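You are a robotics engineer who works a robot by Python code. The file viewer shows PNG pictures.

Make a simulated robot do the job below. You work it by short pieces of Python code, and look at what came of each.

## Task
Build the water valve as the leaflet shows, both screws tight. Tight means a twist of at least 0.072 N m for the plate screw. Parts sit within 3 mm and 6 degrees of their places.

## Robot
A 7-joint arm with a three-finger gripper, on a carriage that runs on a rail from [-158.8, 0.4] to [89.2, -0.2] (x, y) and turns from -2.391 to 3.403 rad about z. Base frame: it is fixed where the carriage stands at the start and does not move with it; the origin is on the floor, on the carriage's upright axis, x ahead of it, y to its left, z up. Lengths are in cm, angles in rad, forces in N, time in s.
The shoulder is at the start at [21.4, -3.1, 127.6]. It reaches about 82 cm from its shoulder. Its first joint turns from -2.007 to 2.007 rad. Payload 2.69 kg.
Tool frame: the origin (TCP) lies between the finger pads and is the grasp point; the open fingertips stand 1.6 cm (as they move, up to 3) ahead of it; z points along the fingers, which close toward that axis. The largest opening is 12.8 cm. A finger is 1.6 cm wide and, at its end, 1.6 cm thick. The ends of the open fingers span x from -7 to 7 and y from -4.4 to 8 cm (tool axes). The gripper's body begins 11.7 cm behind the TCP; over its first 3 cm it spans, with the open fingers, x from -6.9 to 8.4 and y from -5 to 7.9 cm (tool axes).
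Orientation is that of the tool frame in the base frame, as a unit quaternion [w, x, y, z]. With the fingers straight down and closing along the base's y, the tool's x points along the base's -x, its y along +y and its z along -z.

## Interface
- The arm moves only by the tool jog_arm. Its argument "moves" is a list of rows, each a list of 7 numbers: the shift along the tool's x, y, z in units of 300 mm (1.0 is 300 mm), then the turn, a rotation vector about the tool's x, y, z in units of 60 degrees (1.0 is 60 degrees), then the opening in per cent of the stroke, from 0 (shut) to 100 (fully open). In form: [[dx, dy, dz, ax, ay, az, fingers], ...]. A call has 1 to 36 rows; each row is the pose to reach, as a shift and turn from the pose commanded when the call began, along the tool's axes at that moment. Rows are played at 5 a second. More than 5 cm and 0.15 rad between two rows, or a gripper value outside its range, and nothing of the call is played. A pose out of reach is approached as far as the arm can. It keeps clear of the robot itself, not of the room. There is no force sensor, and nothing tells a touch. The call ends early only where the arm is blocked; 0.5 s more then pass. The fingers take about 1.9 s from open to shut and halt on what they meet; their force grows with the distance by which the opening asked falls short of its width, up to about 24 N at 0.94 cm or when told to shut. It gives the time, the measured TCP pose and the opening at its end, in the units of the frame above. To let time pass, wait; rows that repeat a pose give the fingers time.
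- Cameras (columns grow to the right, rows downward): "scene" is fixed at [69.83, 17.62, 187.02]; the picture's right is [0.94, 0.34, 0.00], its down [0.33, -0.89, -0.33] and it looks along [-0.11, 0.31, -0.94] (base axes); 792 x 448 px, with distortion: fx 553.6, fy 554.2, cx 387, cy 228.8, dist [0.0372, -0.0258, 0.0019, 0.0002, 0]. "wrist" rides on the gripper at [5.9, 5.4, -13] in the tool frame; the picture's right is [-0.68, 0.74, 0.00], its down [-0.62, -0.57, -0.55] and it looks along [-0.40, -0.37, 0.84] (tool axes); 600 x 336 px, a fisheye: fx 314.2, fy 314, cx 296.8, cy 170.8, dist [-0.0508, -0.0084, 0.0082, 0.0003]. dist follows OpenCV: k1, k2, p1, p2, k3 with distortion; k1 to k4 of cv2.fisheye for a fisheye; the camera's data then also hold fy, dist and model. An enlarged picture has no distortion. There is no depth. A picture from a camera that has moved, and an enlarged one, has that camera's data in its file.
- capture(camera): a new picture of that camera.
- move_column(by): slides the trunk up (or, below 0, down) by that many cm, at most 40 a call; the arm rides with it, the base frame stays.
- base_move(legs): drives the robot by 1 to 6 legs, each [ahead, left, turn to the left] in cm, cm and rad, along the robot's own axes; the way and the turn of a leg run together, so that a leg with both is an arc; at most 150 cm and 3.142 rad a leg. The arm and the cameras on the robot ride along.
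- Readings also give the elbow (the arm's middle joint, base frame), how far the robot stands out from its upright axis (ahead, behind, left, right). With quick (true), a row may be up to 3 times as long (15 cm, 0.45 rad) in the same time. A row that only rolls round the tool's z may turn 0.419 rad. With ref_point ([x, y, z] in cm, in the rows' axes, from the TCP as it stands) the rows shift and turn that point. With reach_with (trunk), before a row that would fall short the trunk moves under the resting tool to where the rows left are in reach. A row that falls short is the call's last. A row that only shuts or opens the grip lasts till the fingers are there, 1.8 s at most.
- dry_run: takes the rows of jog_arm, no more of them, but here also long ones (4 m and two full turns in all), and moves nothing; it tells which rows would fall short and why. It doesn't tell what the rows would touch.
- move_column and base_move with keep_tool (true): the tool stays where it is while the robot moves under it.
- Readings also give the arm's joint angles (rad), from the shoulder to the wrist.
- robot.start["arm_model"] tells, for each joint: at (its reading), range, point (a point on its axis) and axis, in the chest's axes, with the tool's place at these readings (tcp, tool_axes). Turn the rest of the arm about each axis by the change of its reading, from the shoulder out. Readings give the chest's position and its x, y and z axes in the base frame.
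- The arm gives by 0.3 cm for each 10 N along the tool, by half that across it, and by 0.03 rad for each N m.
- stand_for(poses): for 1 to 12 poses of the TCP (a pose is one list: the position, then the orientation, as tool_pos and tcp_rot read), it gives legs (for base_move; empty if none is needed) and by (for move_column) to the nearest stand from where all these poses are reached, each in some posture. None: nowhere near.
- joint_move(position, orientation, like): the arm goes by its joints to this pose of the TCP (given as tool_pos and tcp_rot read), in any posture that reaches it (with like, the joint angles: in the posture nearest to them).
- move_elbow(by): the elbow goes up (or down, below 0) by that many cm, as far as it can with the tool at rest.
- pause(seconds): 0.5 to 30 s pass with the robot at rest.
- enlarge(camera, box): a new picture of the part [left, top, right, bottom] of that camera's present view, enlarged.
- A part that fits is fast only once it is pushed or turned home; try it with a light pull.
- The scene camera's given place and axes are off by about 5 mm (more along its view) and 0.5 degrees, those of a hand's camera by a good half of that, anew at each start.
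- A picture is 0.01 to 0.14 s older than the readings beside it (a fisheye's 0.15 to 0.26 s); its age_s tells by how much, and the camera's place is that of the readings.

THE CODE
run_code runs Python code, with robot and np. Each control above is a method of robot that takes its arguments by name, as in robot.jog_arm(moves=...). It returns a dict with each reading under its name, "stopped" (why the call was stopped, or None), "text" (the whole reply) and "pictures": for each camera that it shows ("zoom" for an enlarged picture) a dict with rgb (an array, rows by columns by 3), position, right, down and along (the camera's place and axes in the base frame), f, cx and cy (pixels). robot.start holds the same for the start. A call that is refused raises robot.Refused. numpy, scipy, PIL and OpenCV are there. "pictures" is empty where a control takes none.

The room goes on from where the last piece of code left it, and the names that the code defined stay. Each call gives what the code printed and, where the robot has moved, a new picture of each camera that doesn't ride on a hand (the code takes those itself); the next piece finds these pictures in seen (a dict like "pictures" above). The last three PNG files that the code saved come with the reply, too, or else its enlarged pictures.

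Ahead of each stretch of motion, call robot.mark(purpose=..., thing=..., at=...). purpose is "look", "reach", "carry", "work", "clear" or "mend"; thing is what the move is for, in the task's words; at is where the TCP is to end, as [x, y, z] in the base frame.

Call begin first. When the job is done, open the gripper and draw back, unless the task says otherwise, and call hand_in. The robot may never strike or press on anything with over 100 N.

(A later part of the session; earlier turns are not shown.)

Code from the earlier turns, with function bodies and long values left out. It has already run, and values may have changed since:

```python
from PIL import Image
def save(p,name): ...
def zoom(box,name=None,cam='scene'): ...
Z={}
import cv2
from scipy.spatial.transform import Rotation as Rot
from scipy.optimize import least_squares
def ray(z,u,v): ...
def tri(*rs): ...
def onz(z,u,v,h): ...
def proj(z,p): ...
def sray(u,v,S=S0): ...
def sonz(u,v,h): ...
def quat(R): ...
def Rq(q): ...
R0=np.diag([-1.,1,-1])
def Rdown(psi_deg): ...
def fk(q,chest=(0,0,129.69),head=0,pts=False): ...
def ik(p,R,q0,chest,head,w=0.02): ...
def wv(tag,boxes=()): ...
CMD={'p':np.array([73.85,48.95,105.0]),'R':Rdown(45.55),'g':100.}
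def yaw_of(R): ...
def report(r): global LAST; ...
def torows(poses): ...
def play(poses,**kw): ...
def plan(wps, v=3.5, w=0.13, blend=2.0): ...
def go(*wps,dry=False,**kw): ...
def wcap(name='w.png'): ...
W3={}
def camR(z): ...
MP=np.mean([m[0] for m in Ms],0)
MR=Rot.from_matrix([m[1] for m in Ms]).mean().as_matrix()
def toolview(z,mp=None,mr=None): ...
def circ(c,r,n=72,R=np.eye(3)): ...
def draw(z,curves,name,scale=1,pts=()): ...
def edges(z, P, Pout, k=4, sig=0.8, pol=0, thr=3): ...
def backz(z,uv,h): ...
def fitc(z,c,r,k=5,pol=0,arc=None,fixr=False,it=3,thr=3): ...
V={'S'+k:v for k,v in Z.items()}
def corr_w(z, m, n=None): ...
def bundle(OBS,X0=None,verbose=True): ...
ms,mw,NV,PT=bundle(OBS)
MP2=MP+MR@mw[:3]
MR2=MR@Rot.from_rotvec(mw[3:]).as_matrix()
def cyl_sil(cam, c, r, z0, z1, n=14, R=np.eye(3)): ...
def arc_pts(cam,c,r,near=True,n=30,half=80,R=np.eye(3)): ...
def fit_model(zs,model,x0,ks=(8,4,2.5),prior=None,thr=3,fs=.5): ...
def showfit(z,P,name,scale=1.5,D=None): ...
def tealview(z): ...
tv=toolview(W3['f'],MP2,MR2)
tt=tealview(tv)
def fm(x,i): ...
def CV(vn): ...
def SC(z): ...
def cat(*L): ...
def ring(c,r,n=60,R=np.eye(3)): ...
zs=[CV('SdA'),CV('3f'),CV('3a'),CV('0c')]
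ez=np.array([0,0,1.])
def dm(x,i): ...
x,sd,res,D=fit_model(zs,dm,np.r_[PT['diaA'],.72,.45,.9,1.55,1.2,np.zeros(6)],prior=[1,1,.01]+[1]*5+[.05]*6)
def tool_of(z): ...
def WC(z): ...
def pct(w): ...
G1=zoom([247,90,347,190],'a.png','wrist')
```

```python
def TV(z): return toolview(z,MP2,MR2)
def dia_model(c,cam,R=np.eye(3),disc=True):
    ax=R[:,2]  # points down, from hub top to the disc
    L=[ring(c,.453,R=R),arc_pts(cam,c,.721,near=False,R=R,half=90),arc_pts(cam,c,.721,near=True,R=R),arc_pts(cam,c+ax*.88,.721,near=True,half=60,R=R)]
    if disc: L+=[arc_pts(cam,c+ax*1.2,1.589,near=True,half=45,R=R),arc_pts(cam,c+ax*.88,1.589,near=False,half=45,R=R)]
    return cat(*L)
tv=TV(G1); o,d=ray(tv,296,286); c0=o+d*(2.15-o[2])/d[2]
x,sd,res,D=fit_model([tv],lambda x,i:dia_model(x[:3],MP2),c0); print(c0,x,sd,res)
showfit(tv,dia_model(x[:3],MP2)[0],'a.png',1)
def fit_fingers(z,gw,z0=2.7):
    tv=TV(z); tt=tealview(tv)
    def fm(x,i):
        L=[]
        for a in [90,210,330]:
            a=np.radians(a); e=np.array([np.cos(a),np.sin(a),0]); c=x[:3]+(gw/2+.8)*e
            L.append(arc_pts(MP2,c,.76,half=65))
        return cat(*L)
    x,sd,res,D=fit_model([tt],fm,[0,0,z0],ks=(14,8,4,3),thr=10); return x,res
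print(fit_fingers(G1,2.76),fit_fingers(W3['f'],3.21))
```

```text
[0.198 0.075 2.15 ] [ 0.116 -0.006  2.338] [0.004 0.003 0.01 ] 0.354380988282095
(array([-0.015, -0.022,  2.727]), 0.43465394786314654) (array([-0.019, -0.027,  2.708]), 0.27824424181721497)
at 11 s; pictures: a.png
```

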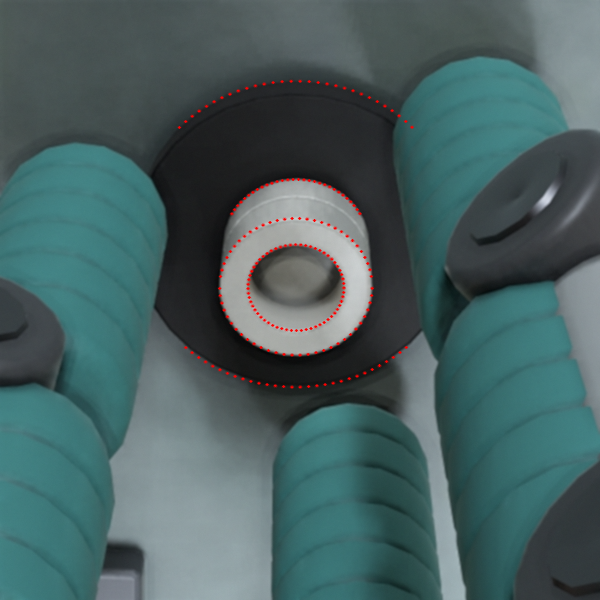

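```python
def grip(w,n=2):
    return play([(CMD['p'].copy(),CMD['R'].copy(),pct(w))]*n)
r=grip(0.85)
G2=zoom([247,90,347,190],None,'wrist')
robot.mark(purpose='carry',thing='diaphragm',at=[65.8,42.9,96.0])
r=go(dict(p=[55.28,47.92,94.5],v=2),dict(p=[59.5,46,98.4]),dict(p=[65.8,42.93,97.9],v=3))
G3=zoom([247,90,347,190],'a.png','wrist'); G4=zoom([207,30,387,210],'b.png','wrist'); F=wcap()
```

```text
t 11.6 pos [55.28 47.88 91.65] meas-cmd [ 0.   -0.04 -0.07] rot [-0.005 -0.009 -0.   ] yaw 45.5 gw 1.41 q [ 0.04 -0.92  0.52  2.03 -0.19  0.7   0.71]  
t 13.7 pos [65.76 42.99 97.92] meas-cmd [-0.04  0.06  0.02] rot [-0.003  0.003 -0.   ] yaw 45.5 gw 1.41 q [ 0.23 -0.83  0.3   2.06 -0.24  0.91  0.36]
at 14 s; pictures: scene, a.png, b.png, w.png
```

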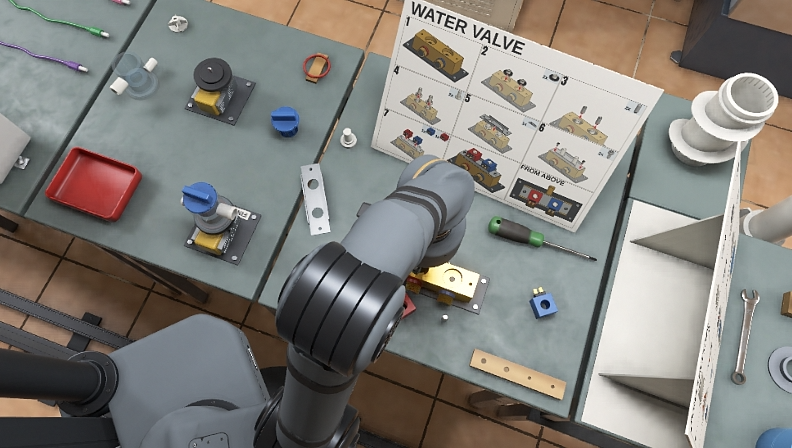

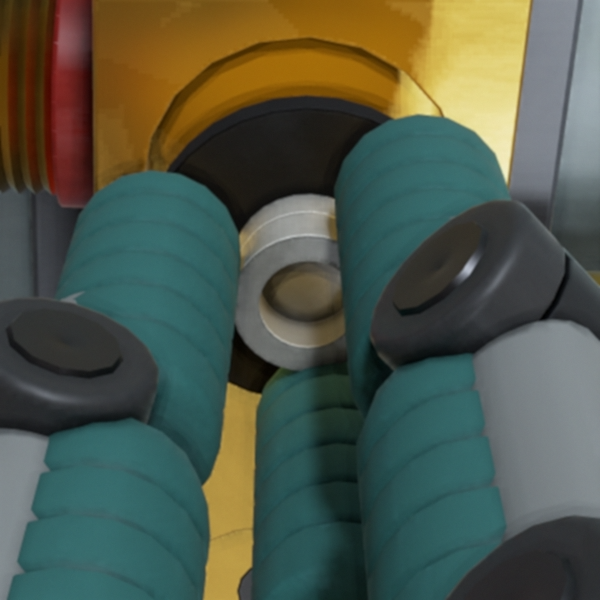

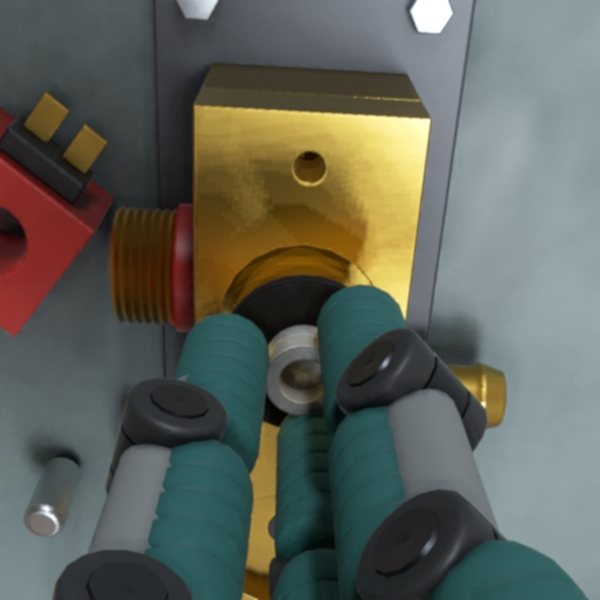

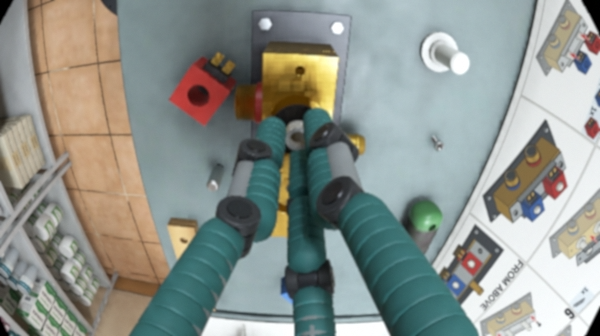

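```python
def seg(a,b,out,n=20,t0=.05,t1=.95):
    t=np.linspace(t0,t1,n)[:,None]; P=np.array(a,float)*(1-t)+np.array(b,float)*t; return P,P+.03*np.array(out,float)
def rect(hx,hy,z,n=20):
    return cat(seg([-hx,-hy,z],[hx,-hy,z],[0,-1,0],3*n),seg([-hx,hy,z],[hx,hy,z],[0,1,0],3*n),seg([-hx,-hy,z],[-hx,hy,z],[-1,0,0],n),seg([hx,-hy,z],[hx,hy,z],[1,0,0],n))
def place(PO,c,yaw):
    R=Rot.from_euler('z',yaw).as_matrix(); return PO[0]@R.T+c,PO[1]@R.T+c
zs=[CV('Sbody'),CV('0a'),CV('1a'),CV('2a')]
def bm(x,i):
    L=[rect(x[4],x[5],0),rect(x[6],x[7],-x[8])]
    for s in (-1,1): L+=[ring([s*x[9],0,0],x[10],24),ring([s*x[11],0,0],x[12]),ring([s*x[11],0,-x[13]],x[14],30)]
    return place(cat(*L),x[:3]+(np.r_[x[15+2*(i-1):17+2*(i-1)],0] if i else 0),x[3])
x,sd,res,D=fit_model(zs,bm,[68.78,42.86,93.07,0,7.2,2.2,9.5,3.5,4.5,6.2,.3,3,1.7,1,.5]+[0]*6,prior=[1,1,.03]+[1]*12+[.02]*6); print(x,'\n',sd,res)
showfit(zs[0],bm(x,0)[0],'a.png',1.3);showfit(zs[1],bm(x,1)[0],'b.png',1.3)
```

```text
[68.778 42.831 93.169  0.     7.179  2.169  9.411  3.47   4.419  6.191  0.292  2.99   1.687  0.943  0.49  -0.041 -0.048 -0.015  0.053 -0.018  0.065] 
 [0.002 0.004 0.015 0.    0.003 0.001 0.004 0.002 0.007 0.003 0.002 0.002 0.001 0.006 0.001 0.008 0.006 0.003 0.007 0.004 0.008] 0.26489113515129326
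at 14 s; pictures: a.png, b.png
```

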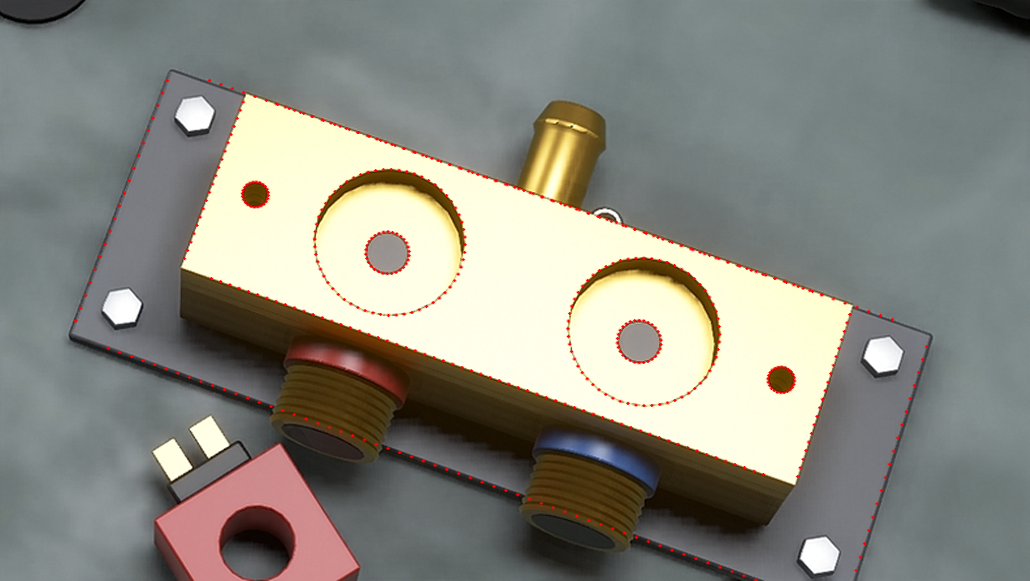

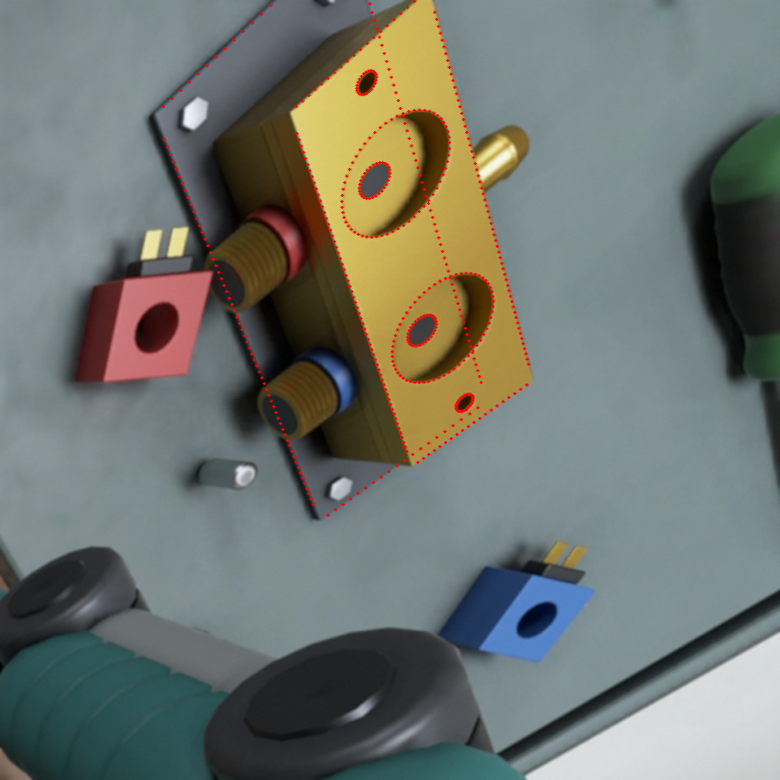

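```python
BC=np.array([68.78,42.85,93.08]); HX,HY=7.195,2.175
RECL=BC+[-3,0,0];RECR=BC+[3,0,0];HOLEL=BC+[-6.2,0,0];HOLER=BC+[6.2,0,0]
def hexa(c,r=.5,rot=0): return ring(c,r,12)
def body_pts(cam,top=True,rec=True,holes=True):
    L=[]
    if top: L.append(rect(HX,HY,0,n=24))
    for s in (-1,1):
        if holes: L.append(ring([s*6.2,0,0],.295,24))
        if rec: L.append(ring([s*3,0,0],1.69,48))
    P,O=rect(9.47,3.48,-4.45,n=24)
    # keep base edges that the body does not hide
    c=cam-BC; keep=np.ones(len(P),bool)
    for t in np.linspace(.01,.5,40):
        Q=P+(c-P)*t; keep&=~((abs(Q[:,0])<HX+.15)&(abs(Q[:,1])<HY+.15)&(Q[:,2]<0.1))
        keep&=~((abs(abs(Q[:,0])-3)<1.5)&(Q[:,1]<0)&(Q[:,1]>-4.8)&(Q[:,2]<-.8)&(Q[:,2]>-3.6))
    L.append((P[keep],O[keep]))
    P,O=cat(*L); return P+BC,O+BC
def fingermask(z,dil=7):
    a=z['rgb'].astype(float); t=((a[...,1]-a[...,0])/(a[...,1]+a[...,0]+10)>.17)&(a[...,1]>a[...,2]*.9)
    t=cv2.morphologyEx(t.astype(np.uint8),cv2.MORPH_OPEN,np.ones((5,5),np.uint8))
    return cv2.dilate(t,np.ones((2*dil+1,2*dil+1),np.uint8))>0
def moved(z,n,piv):
    Rn=Rot.from_rotvec(n[3:]).as_matrix()
    return dict(z,position=piv+Rn@(z['position']-piv)+n[:3],right=Rn@z['right'],down=Rn@z['down'],along=Rn@z['along'])
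def locate(zs,PO=None,ks=(12,6,3,2),show=None,n0=None,excl=None,sp=.12,sr=.002):
    zs=[WC(z) for z in zs]; piv=zs[0]['position'].copy()
    P,O=PO if PO is not None else body_pts(piv)
    n=np.zeros(6) if n0 is None else np.array(n0,float); M=[fingermask(z) for z in zs]
    for k in ks:
        D=[]
        for z,m in zip(zs,M):
            zz=moved(z,n,piv); uv,ok,nn=edges(zz,P,O,k,thr=6); z['_f']=zz['_f']
            pu=np.clip(np.round(proj(zz,P)).astype(int),0,[m.shape[1]-1,m.shape[0]-1]); ok&=~m[pu[:,1],pu[:,0]]
            if excl is not None: ok&=~excl(zz,P)
            D.append((uv,ok,nn))
        def f(n):
            r=[(((proj(moved(z,n,piv),P)-uv)*nn).sum(1))[ok]*.5 for z,(uv,ok,nn) in zip(zs,D)]
            return np.concatenate(r)
        fs=.3 if k<4 else 1.
        def g(n):
            r=f(n); r=np.sign(r)*fs*np.sqrt(np.log1p((r/fs)**2))
            return np.r_[r,n[:3]/sp*.5,n[3:]/sr*.5]
        s=least_squares(g,n,x_scale=[1,1,1,.03,.03,.03]); n=s.x
    r=f(n)*2; zz=moved(zs[0],n,piv)
    R=camR(zz)@MR2.T; p=zz['position']-R@MP2
    print('locate n',n.round(3),'inliers',int((abs(r)<1).sum()),'/',len(r),'tcp',p,'tcp-cmd',(p-CMD['p']).round(2),'tilt',Rot.from_matrix(R@CMD['R'].T).as_rotvec().round(4))
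    if show: showfit(zz,P[D[0][1]],show,1.3)
    return p,R,[moved(z,n,piv) for z in zs]
G5=zoom([197,0,397,200],None,'wrist')
p,R,_=locate([G5,G4],show='a.png')
tv=TV(G3)
def held_dia(z,c0=[0,0,2.25]):
    tv=TV(z); m=fingermask(z,4); P,O=dia_model(np.array(c0,float),MP2); uv=np.clip(proj(tv,P).round().astype(int),0,599); k=~m[uv[:,1],uv[:,0]]
    def mod(x,i):
        P,O=dia_model(x[:3],MP2,R=Rot.from_rotvec([x[3],x[4],0]).as_matrix()); return P[k],O[k]
    x,sd,res,D=fit_model([tv],mod,list(c0)+[0,0],prior=[.1,.1,1,.03,.03]); showfit(tv,mod(x,0)[0],'b.png',1); return x,sd,res
x,sd,res=held_dia(G3); print(x,sd,res,fit_fingers(G3,1.41))
print('disc bottom',p+R@(x[:3]+[0,0,1.2]),'target',RECL)
```

```text
locate n [-0.063 -0.026  0.026  0.001  0.003  0.001] inliers 321 / 325 tcp [65.777 42.913 97.832] tcp-cmd [-0.02 -0.02 -0.07] tilt [-0.004  0.004  0.001]
[-0.021  0.016  2.152 -0.014  0.013] [0.006 0.006 0.017 0.003 0.003] 0.44703997778893895 (array([-0.317, -0.272,  3.446]), 0.7082459963033564)
disc bottom [65.768 42.924 94.48 ] target [65.78 42.85 93.08]
at 14 s; pictures: a.png, b.png
```

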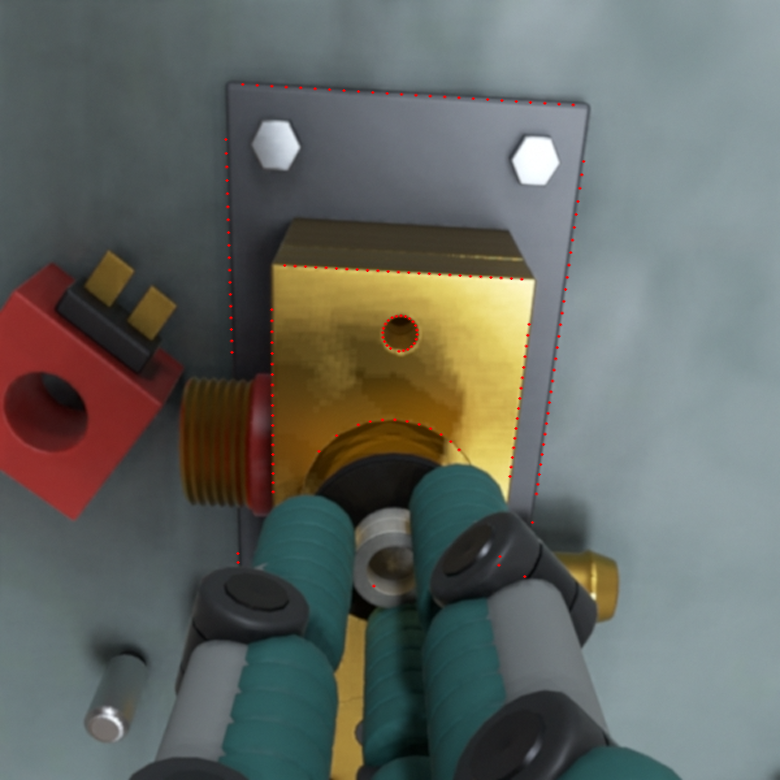

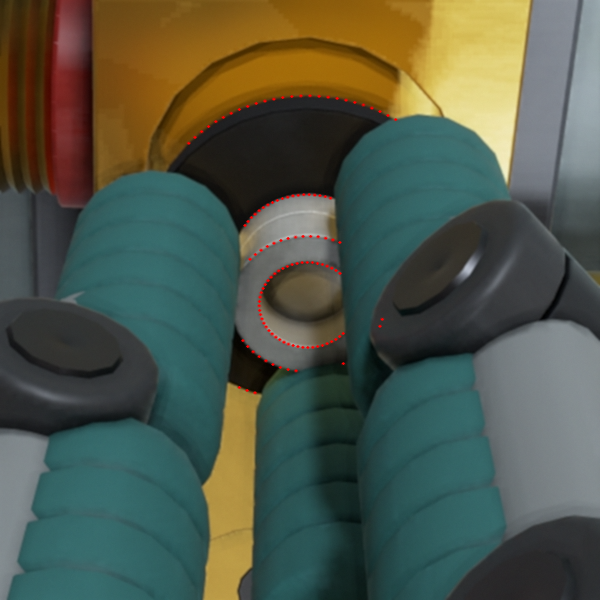

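```python
HB=np.array([-0.0,0.0,3.35])
def aim(p,R,pt,target):  # commanded position that brings tool point pt to target
    return CMD['p']+(np.asarray(target,float)-(p+R@pt))
r=go(dict(p=aim(p,R,HB,RECL+[0,0,.2]),v=1),blend=1)
def look(show=None,**kw):
    global G4,G5
    G4=zoom([227,40,367,180],'b.png','wrist');G5=zoom([197,0,397,200],None,'wrist')
    p,R,zz=locate([G5,G4],show=show,**kw); return p,R
p,R=look(); print(p+R@HB)
```

```text
t 14.7 pos [65.81 42.95 96.74] meas-cmd [-0.01  0.07  0.04] rot [-0.003  0.003 -0.   ] yaw 45.5 gw 1.41 q [ 0.23 -0.83  0.33  2.08 -0.22  0.86  0.38]  
locate n [-0.128  0.025  0.113 -0.001  0.002  0.002] inliers 273 / 277 tcp [65.783 42.952 96.662] tcp-cmd [-0.03  0.07 -0.04] tilt [-0.005  0.002  0.001]
[65.777 42.934 93.312]
at 15 s; pictures: scene, b.png
```

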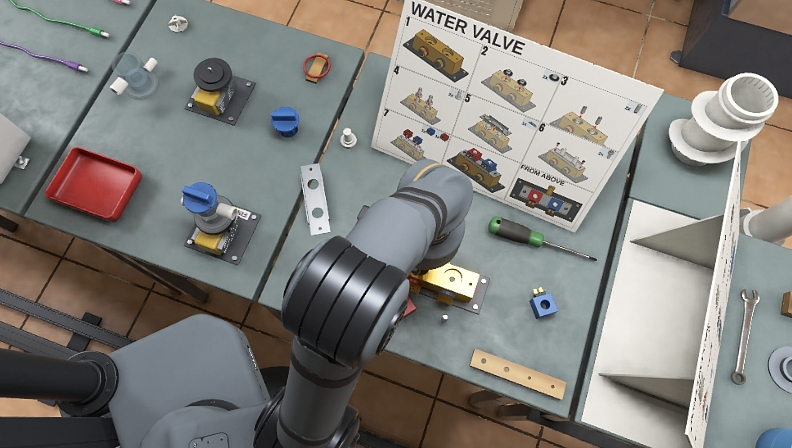

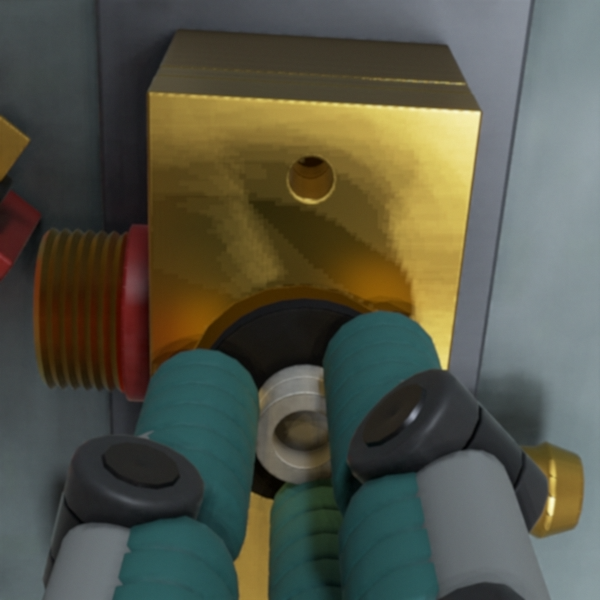

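```python
a=aim(p,R,HB,RECL+[0,0,-.55])
r=go(dict(p=[a[0],a[1]-.01,CMD['p'][2]-.08],n=1),dict(p=a,v=.4),blend=.5)
p,R=look(); print(p+R@HB, held_dia(zoom([247,90,347,190],None,'wrist')))
```

```text
t 15.8 pos [65.9  42.72 96.  ] meas-cmd [ 0.08 -0.08  0.08] rot [-0.003  0.003 -0.   ] yaw 45.5 gw 1.41 q [ 0.24 -0.83  0.35  2.09 -0.21  0.82  0.38]  
locate n [-0.106  0.055  0.129 -0.001  0.002  0.001] inliers 263 / 267 tcp [65.83  42.826 95.914] tcp-cmd [ 0.01  0.03 -0.  ] tilt [-0.005  0.002  0.001]
[65.822 42.809 92.564] (array([ 0.006,  0.043,  2.075, -0.018,  0.014]), array([0.008, 0.007, 0.02 , 0.003, 0.003]), 0.33598038263153684)
at 16 s; pictures: scene, b.png
```

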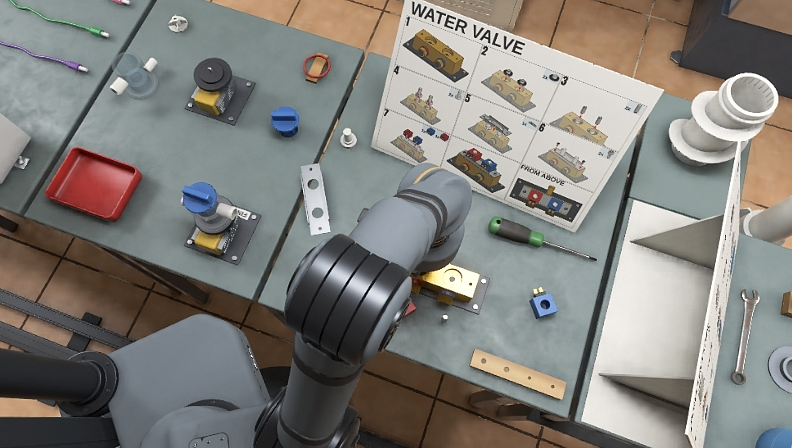

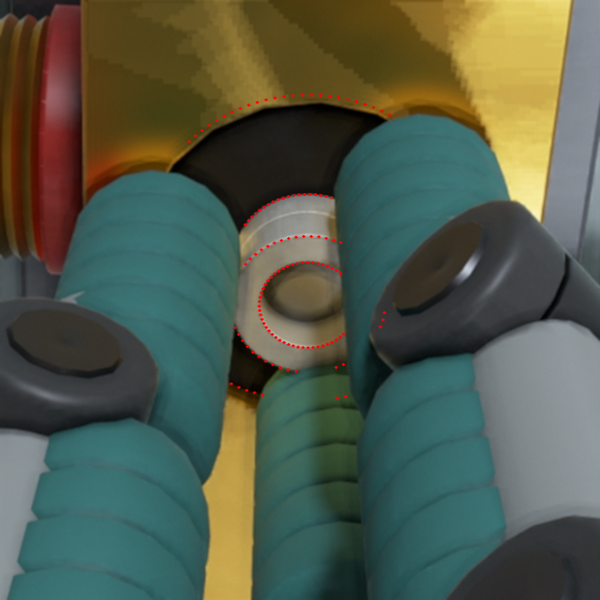

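```python
robot.mark(purpose='clear',thing='diaphragm',at=[65.8,42.8,98])
r=grip(2.8)
g=zoom([247,90,347,190],'a.png','wrist')
tv=TV(g); o,d=ray(tv,305,275)
x,sd,res,D=fit_model([tv],lambda x,i:dia_model(x[:3],MP2,disc=False),[0,0,2.55],ks=(12,6,3),prior=[.1,.1,1]); print(x,p+R@x)
showfit(tv,dia_model(x[:3],MP2)[0],'a.png',1)
DB=fitc(CV('Sl'),onz(CV('Sl'),146.5,357,89.43),.72); print(DB)
```

```text
t 16.8 pos [65.78 42.73 96.06] meas-cmd [-0.04 -0.07  0.14] rot [-0.003  0.003 -0.   ] yaw 45.5 gw 2.81 q [ 0.24 -0.84  0.35  2.09 -0.21  0.82  0.38]  
[-0.135  0.031  2.494] [65.896 42.932 93.42 ]
(array([46.889, 35.14 , 89.43 ]), np.float64(0.7189816463925234), np.float64(0.04001853702146284), np.float64(0.9833333333333333))
at 17 s; pictures: scene, a.png
```

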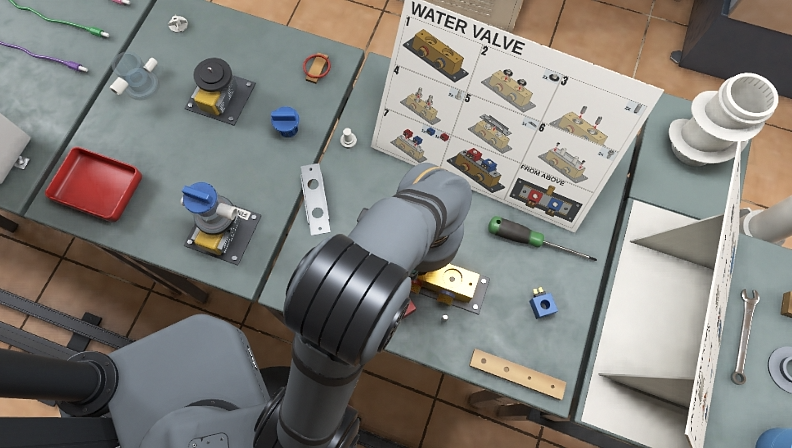

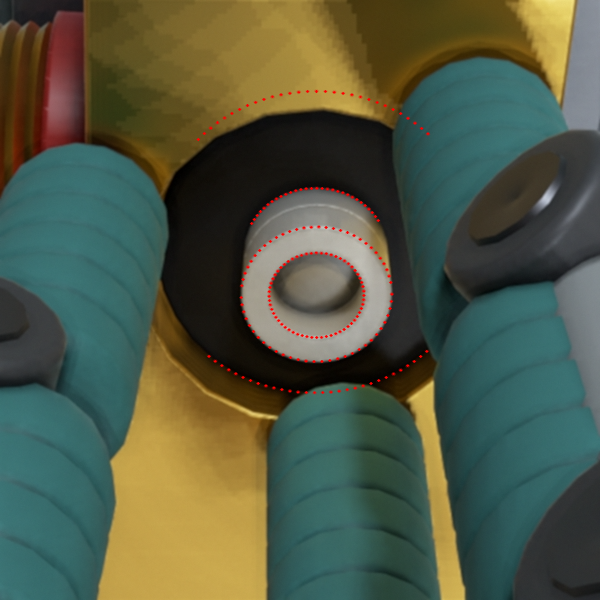

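```python
robot.mark(purpose='reach',thing='diaphragm',at=[46.89,35.14,91.75])
r=go(dict(p=[65.8,42.8,98.3],v=2),dict(p=[56,39,98]),dict(p=[46.9,35.18,95]),dict(p=[46.9,35.18,91.85],v=1.5))
def see_dia(z0=2.3,name='a.png'):
    g=zoom([247,90,347,190],None,'wrist'); tv=TV(g)
    x,sd,res,D=fit_model([tv],lambda x,i:dia_model(x[:3],MP2),[0,0,z0],ks=(25,12,6,3)); showfit(tv,dia_model(x[:3],MP2)[0],name,1); return x,res
print(see_dia())
Z['body2']=zoom([370,235,502,310],'b.png')
```

```text
t 19.5 pos [46.86 35.12 91.89] meas-cmd [-0.04 -0.06  0.04] rot [-0.003  0.003 -0.   ] yaw 45.5 gw 2.81 q [ 0.16 -1.46  0.32  2.4  -0.12  0.49  1.18]  
(array([-0.027,  0.1  ,  2.583]), 0.41248736481708687)
at 20 s; pictures: scene, a.png, b.png
```

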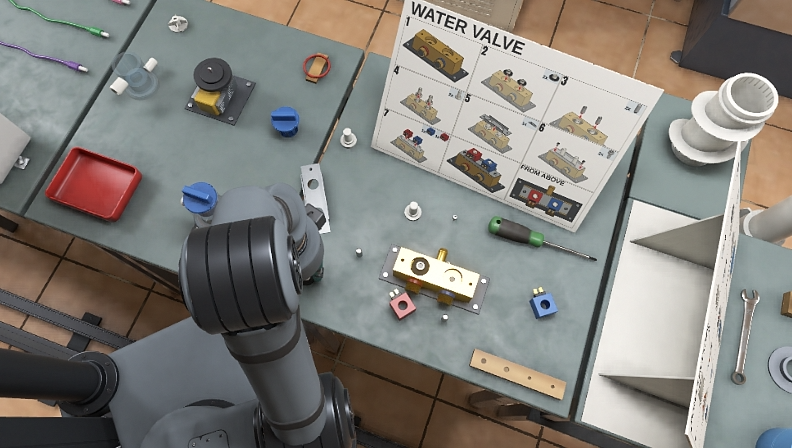

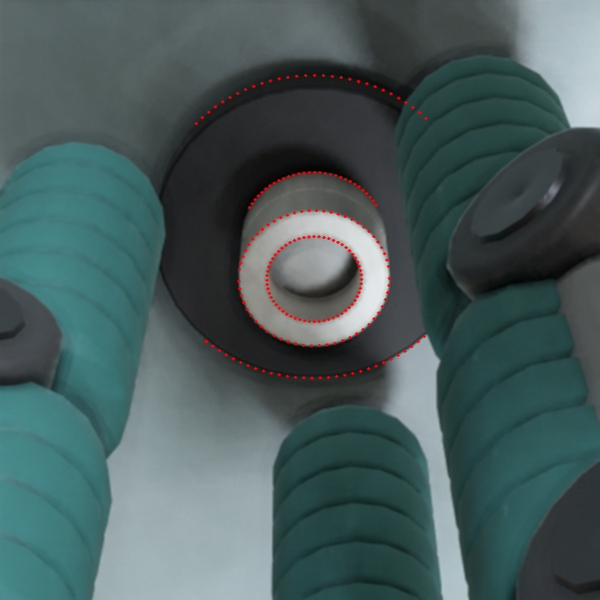

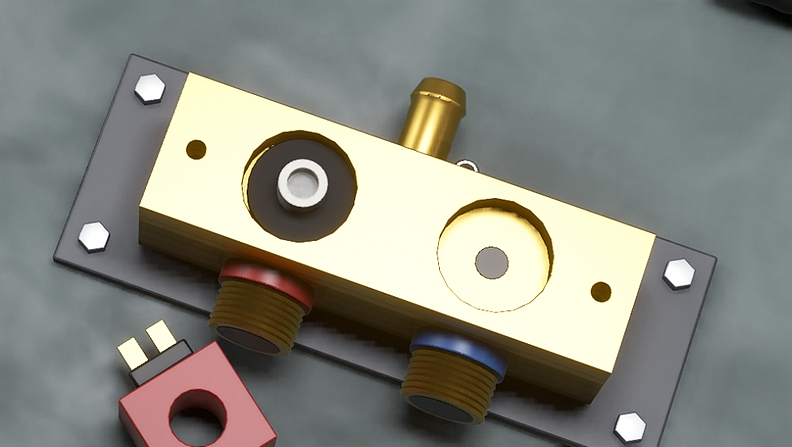

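```python
r=play([(CMD['p']+[0,0,-.22],CMD['R'],pct(2.4))]+[(CMD['p']+[0,0,-.22],CMD['R'],pct(.85))]*2)
robot.mark(purpose='carry',thing='diaphragm',at=[71.8,42.85,96.1])
r=go(dict(p=[46.9,35.18,94.8],v=2),dict(p=[56,38.5,99]),dict(p=[71.8,42.85,98.6]),dict(p=[71.8,42.85,97.0],v=1.2))
p,R=look('a.png'); x,sd,res=held_dia(zoom([247,90,347,190],None,'wrist')); print(x,res); HB=np.array([0,0,x[2]+1.2]); print(p+R@HB,RECR)
```

```text
t 20.6 pos [46.93 35.1  91.63] meas-cmd [ 0.03 -0.08  0.  ] rot [-0.003  0.003 -0.   ] yaw 45.5 gw 1.37 q [ 0.16 -1.46  0.33  2.4  -0.12  0.48  1.18]  
t 23.8 pos [71.81 43.03 96.96] meas-cmd [ 0.01  0.18 -0.04] rot [-0.002 -0.001  0.002] yaw 45.6 gw 1.37 q [ 0.41 -0.88  0.42  1.91 -0.26  0.96  0.22]  
locate n [-0.156 -0.008  0.011 -0.     0.003  0.   ] inliers 261 / 262 tcp [71.801 42.817 96.936] tcp-cmd [ 0.   -0.03 -0.06] tilt [-0.003  0.     0.001]
[ 0.021  0.012  2.137 -0.    -0.005] 0.3822431155077107
[71.801 42.806 93.6  ] [71.78 42.85 93.08]
at 24 s; pictures: scene, a.png, b.png
```

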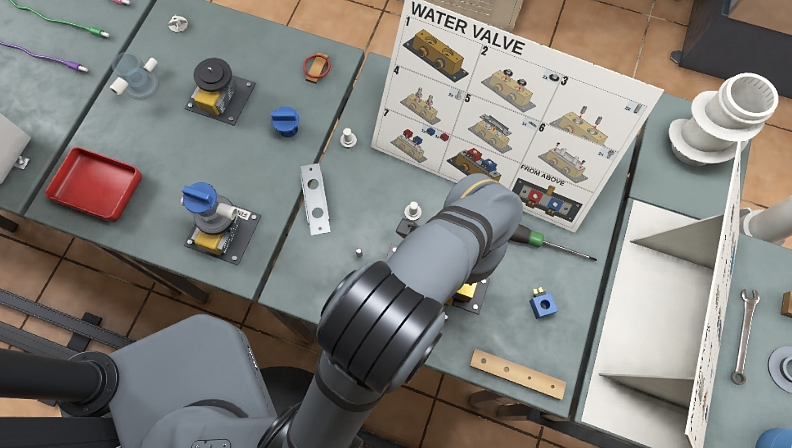

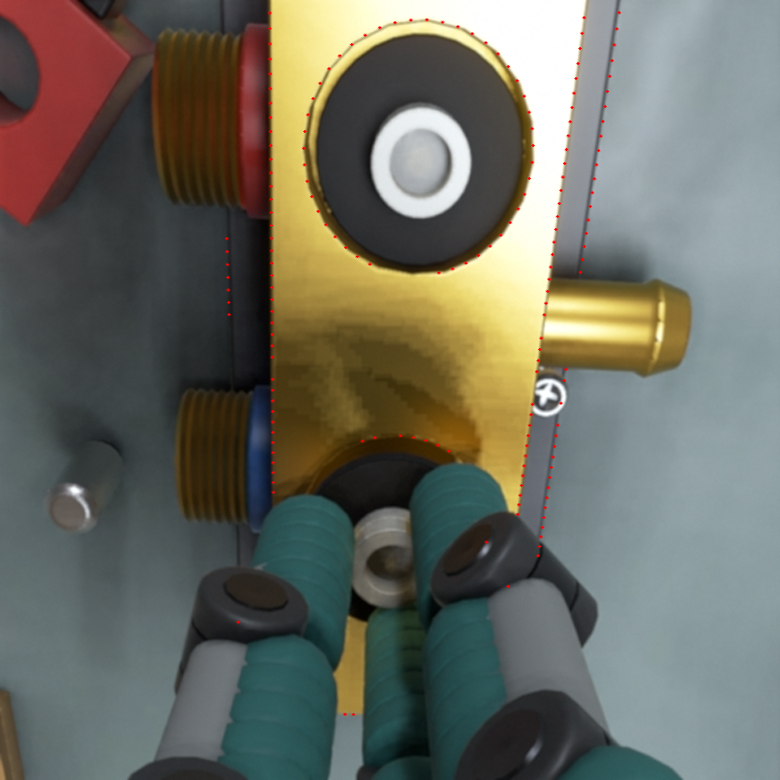

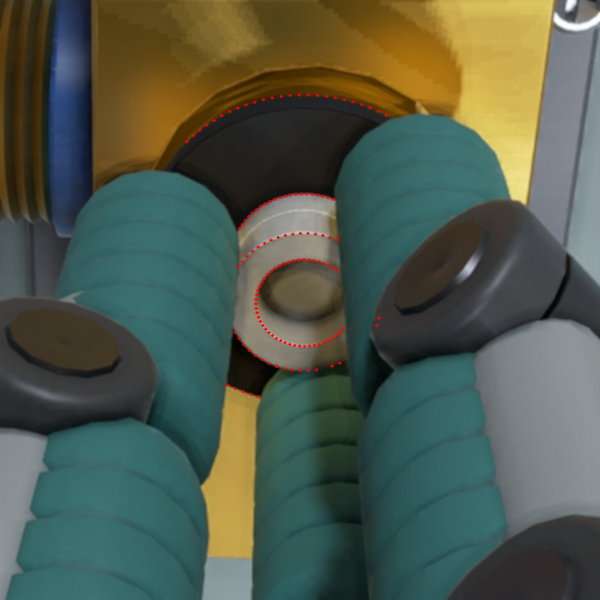

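```python
a=aim(p,R,HB,RECR+[0,0,-.32])
r=go(dict(p=a,v=.5),blend=.5)
p,R=look(); print(p+R@HB)
if np.linalg.norm((p+R@HB-RECR)[:2])<.13:
    robot.mark(purpose='clear',thing='diaphragm',at=[71.8,42.85,99])
    r=grip(2.6)
    g=zoom([247,90,347,190],'a.png','wrist')
```

```text
t 24.7 pos [71.92 42.93 96.22] meas-cmd [0.14 0.04 0.06] rot [-0.002 -0.001  0.002] yaw 45.6 gw 1.37 q [ 0.41 -0.88  0.44  1.92 -0.24  0.92  0.23]  
locate n [-0.155  0.012  0.263  0.002  0.002  0.001] inliers 244 / 252 tcp [71.807 42.937 96.285] tcp-cmd [0.03 0.04 0.12] tilt [-0.003  0.     0.001]
[71.806 42.926 92.949]
t 25.7 pos [71.93 42.92 96.23] meas-cmd [0.15 0.03 0.07] rot [-0.002 -0.001  0.002] yaw 45.6 gw 2.64 q [ 0.41 -0.88  0.44  1.92 -0.24  0.92  0.23]
at 26 s; pictures: scene, b.png, a.png
```

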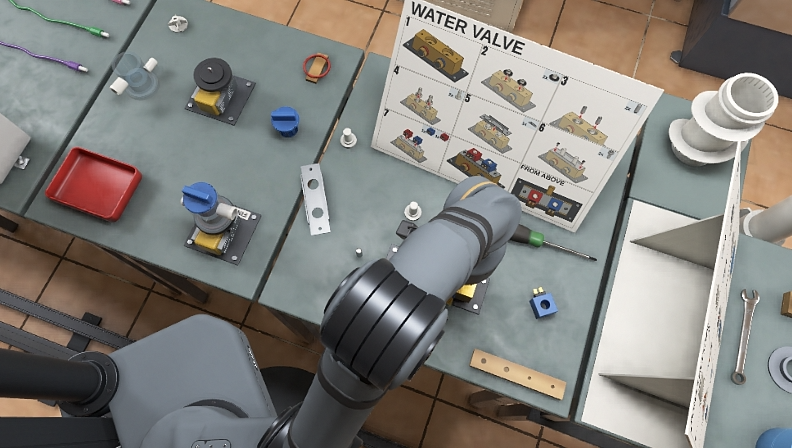

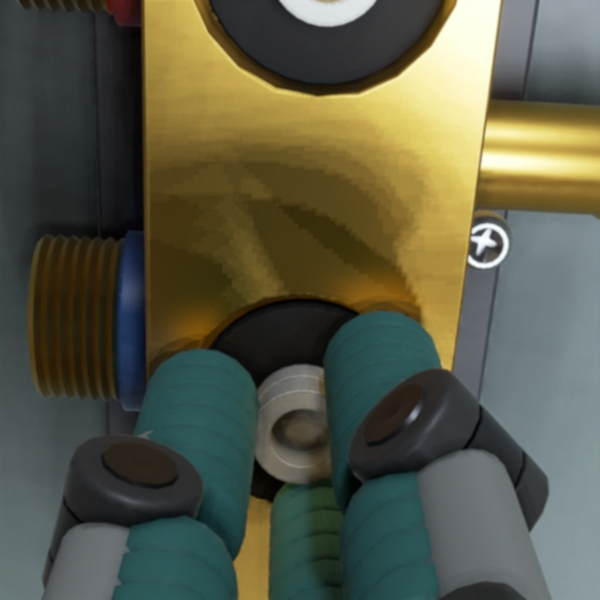

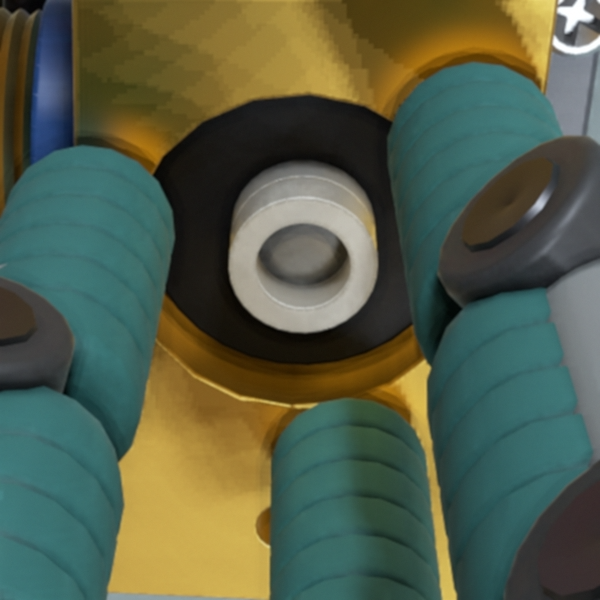

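```python
_,_,zz=locate([G5,G4]); WG=zz[0]
zs=[CV('Sred'),CV('0a'),CV('1a'),WG]
def plunger_model(c,cam,r=.55,rt=.37,L=2.45,ch=.15,R=np.eye(3)):
    ax=R[:,2]
    return cat(ring(c,rt,24,R=R),arc_pts(cam,c+ax*ch,r,near=False,R=R),cyl_sil(cam,c,r,ch+.2,L-.2,R=R),arc_pts(cam,c+ax*L,r,near=True,R=R))
def pm(x,i):
    c=x[:3]+(np.r_[x[7+2*(i-1):9+2*(i-1)],0] if i else 0)
    return plunger_model(c,zs[i]['position'],*x[3:7],R=R0)
x,sd,res,D=fit_model(zs,pm,np.r_[PT['pl2'],.55,.37,2.45,.15,np.zeros(6)],prior=[1,1,.03]+[1]*4+[.05]*6,ks=(5,3,2)); print(x,sd,res)
ims=[]
for i,z in enumerate(zs):
    showfit(z,pm(x,i)[0],'t.png',4); u,v=proj(z,x[:3]-[0,0,1.3])*4; ims.append(np.array(Image.open('t.png').crop((u-200,v-200,u+200,v+200))))
Image.fromarray(np.hstack(ims)).save('a.png')
Ry=Rot.from_euler('x',90,degrees=True).as_matrix()
for i,z in enumerate([CV('Sbody'),WG]):
    draw(z,[circ([xx,38.45,90.85],1.2,R=Ry) for xx in (65.78,71.78)]+[circ([68.78,yy,90.85],.8,R=Ry) for yy in (45.03,48.0)],'bc'[i]+'.png',1.2)
```

```text
locate n [-0.155  0.012  0.263  0.002  0.002  0.001] inliers 244 / 252 tcp [71.807 42.937 96.285] tcp-cmd [0.03 0.04 0.12] tilt [-0.003  0.     0.001]
[72.78  36.443 91.086  0.545  0.371  2.566  0.312 -0.03  -0.052 -0.021  0.026  0.033 -0.058] [0.003 0.005 0.017 0.002 0.003 0.015 0.013 0.015 0.008 0.005 0.01  0.01  0.011] 0.2250664528722049
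at 26 s; pictures: a.png, b.png, c.png
```

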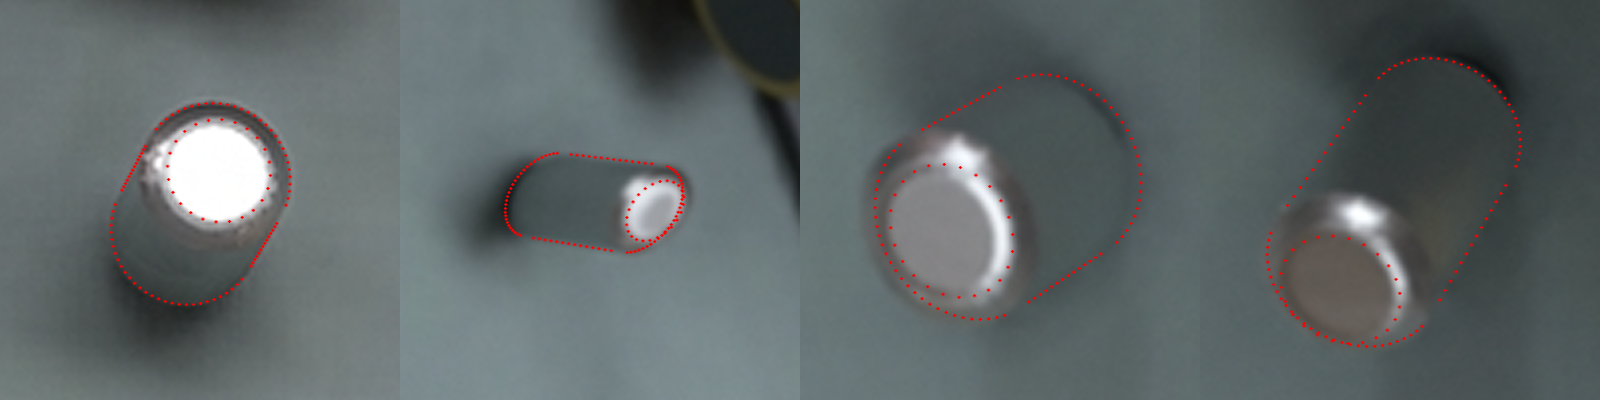

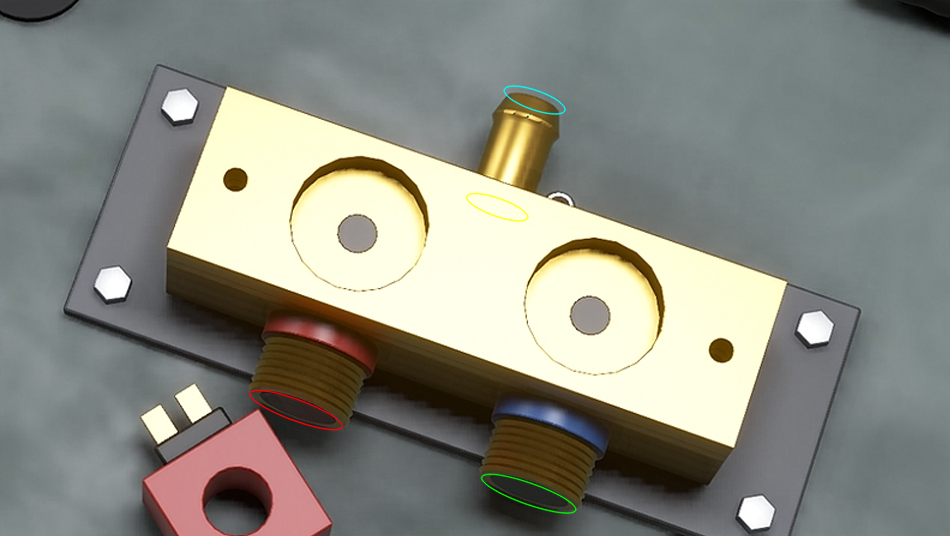

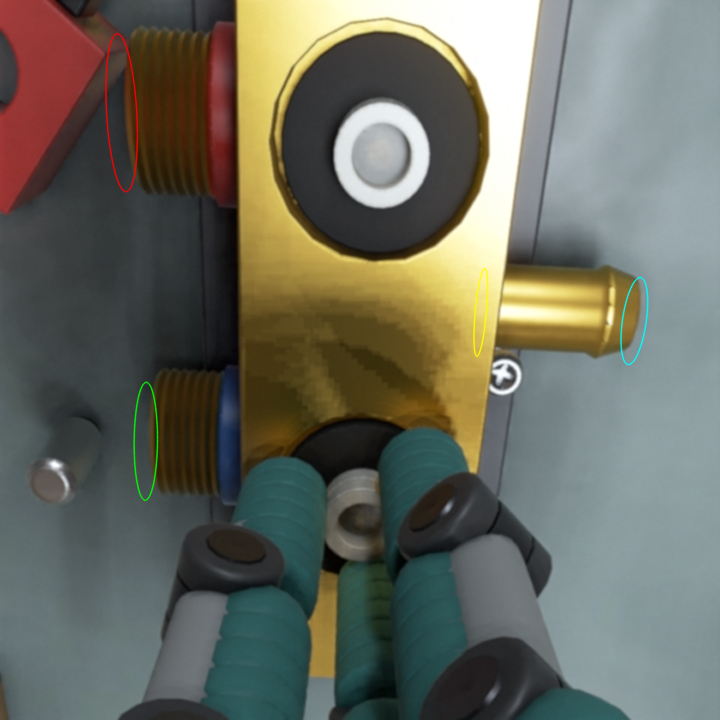

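```python
robot.mark(purpose='reach',thing='plunger',at=[72.77,36.42,92.6])
r=go(dict(p=[71.8,42.7,98.0],v=2),dict(p=[72.77,36.42,96.5],R=Rdown(60),g=pct(2.2)),dict(p=[72.77,36.42,92.7],v=1.5))
def see_pl(z0=1.6,name='a.png'):
    g=zoom([247,90,347,190],None,'wrist'); tv=TV(g)
    mod=lambda x,i:plunger_model(x[:3],MP2,.55,.37,2.55,.2)
    x,sd,res,D=fit_model([tv],mod,[0,0,z0],ks=(20,10,5,3),prior=[.3,.3,.15]); showfit(tv,mod(x,0)[0],name,1); return x,res
print(see_pl())
```

```text
t 27.6 pos [72.85 36.36 92.68] meas-cmd [ 0.08 -0.06 -0.02] rot [-0.002 -0.004 -0.003] yaw 59.8 gw 2.25 q [ 0.55 -0.98  0.41  2.16 -0.18  0.66  0.01]  
(array([-0.028, -0.018,  1.769]), 0.3686015866103954)
at 28 s; pictures: scene, a.png
```

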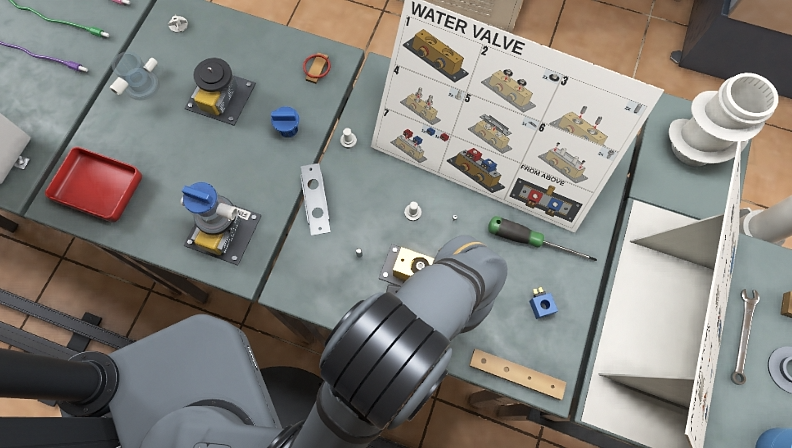

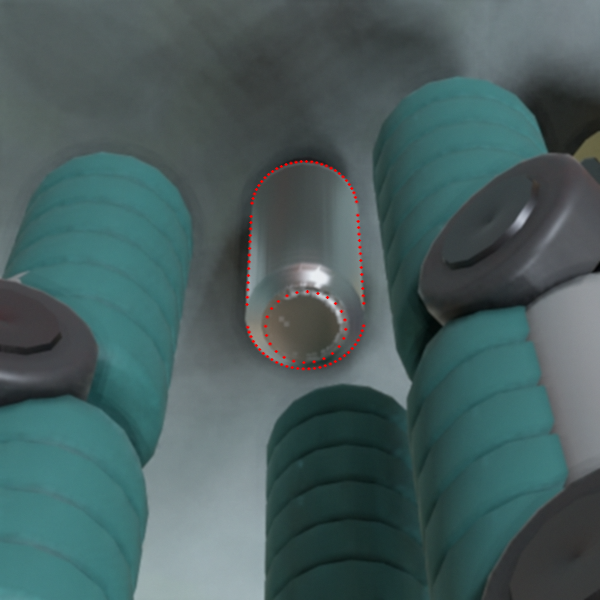

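```python
def world_view(z,p,R): return toolview(z,p+R@MP2,R@MR2)
wvw=world_view(g,p,R)
HUBR=fitc(wvw,onz(wvw,303,265,93.33),.453); print(HUBR, fitc(wvw,HUBR[0],.72,arc=(90,270)))
z=SC(Z['body2']); HUBL=fitc(z,onz(z,302,183,93.33),.72); print(HUBL, fitc(WG,HUBL[0],.72),fitc(WG,HUBL[0],.453))
r=grip(.5)
robot.mark(purpose='carry',thing='plunger',at=[71.8,42.85,97.4])
r=go(dict(p=[72.77,36.42,99.0],v=2.5),dict(p=[71.8,42.88,100.2]),dict(p=[71.8,42.88,99.2],v=1))
p,R=look('c.png'); print(see_pl())
```

```text
(array([71.793, 42.917, 93.33 ]), np.float64(0.4527931998076621), np.float64(0.19810900984252683), np.float64(1.0)) (array([71.789, 42.915, 93.33 ]), np.float64(0.7299501360678887), np.float64(0.10409013247790305), np.float64(0.9508196721311475))
(array([65.848, 42.904, 93.33 ]), np.float64(0.7182993166810325), np.float64(0.035936853433186984), np.float64(1.0)) (array([65.869, 42.888, 93.33 ]), np.float64(0.7284298736689194), np.float64(0.059670894011961434), np.float64(1.0)) (array([65.866, 42.886, 93.33 ]), np.float64(0.4599182746321295), np.float64(0.08775948859892624), np.float64(1.0))
t 28.6 pos [72.84 36.37 92.69] meas-cmd [ 0.07 -0.05 -0.01] rot [-0.002 -0.004 -0.003] yaw 59.8 gw 1.08 q [ 0.55 -0.98  0.41  2.16 -0.18  0.66  0.01]  
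t 30.6 pos [71.75 42.9  99.19] meas-cmd [-0.05  0.02 -0.01] rot [-0.004 -0.005 -0.003] yaw 59.8 gw 1.08 q [ 0.39 -0.87  0.37  1.87 -0.29  1.05 -0.05]  
locate n [-0.122  0.079  0.142  0.     0.001 -0.   ] inliers 305 / 311 tcp [71.773 42.993 99.248] tcp-cmd [-0.03  0.11  0.05] tilt [-0.004 -0.003 -0.002]
(array([-0.018, -0.03 ,  1.542]), 0.46723080317759963)
at 31 s; pictures: scene, b.png, c.png, a.png
```

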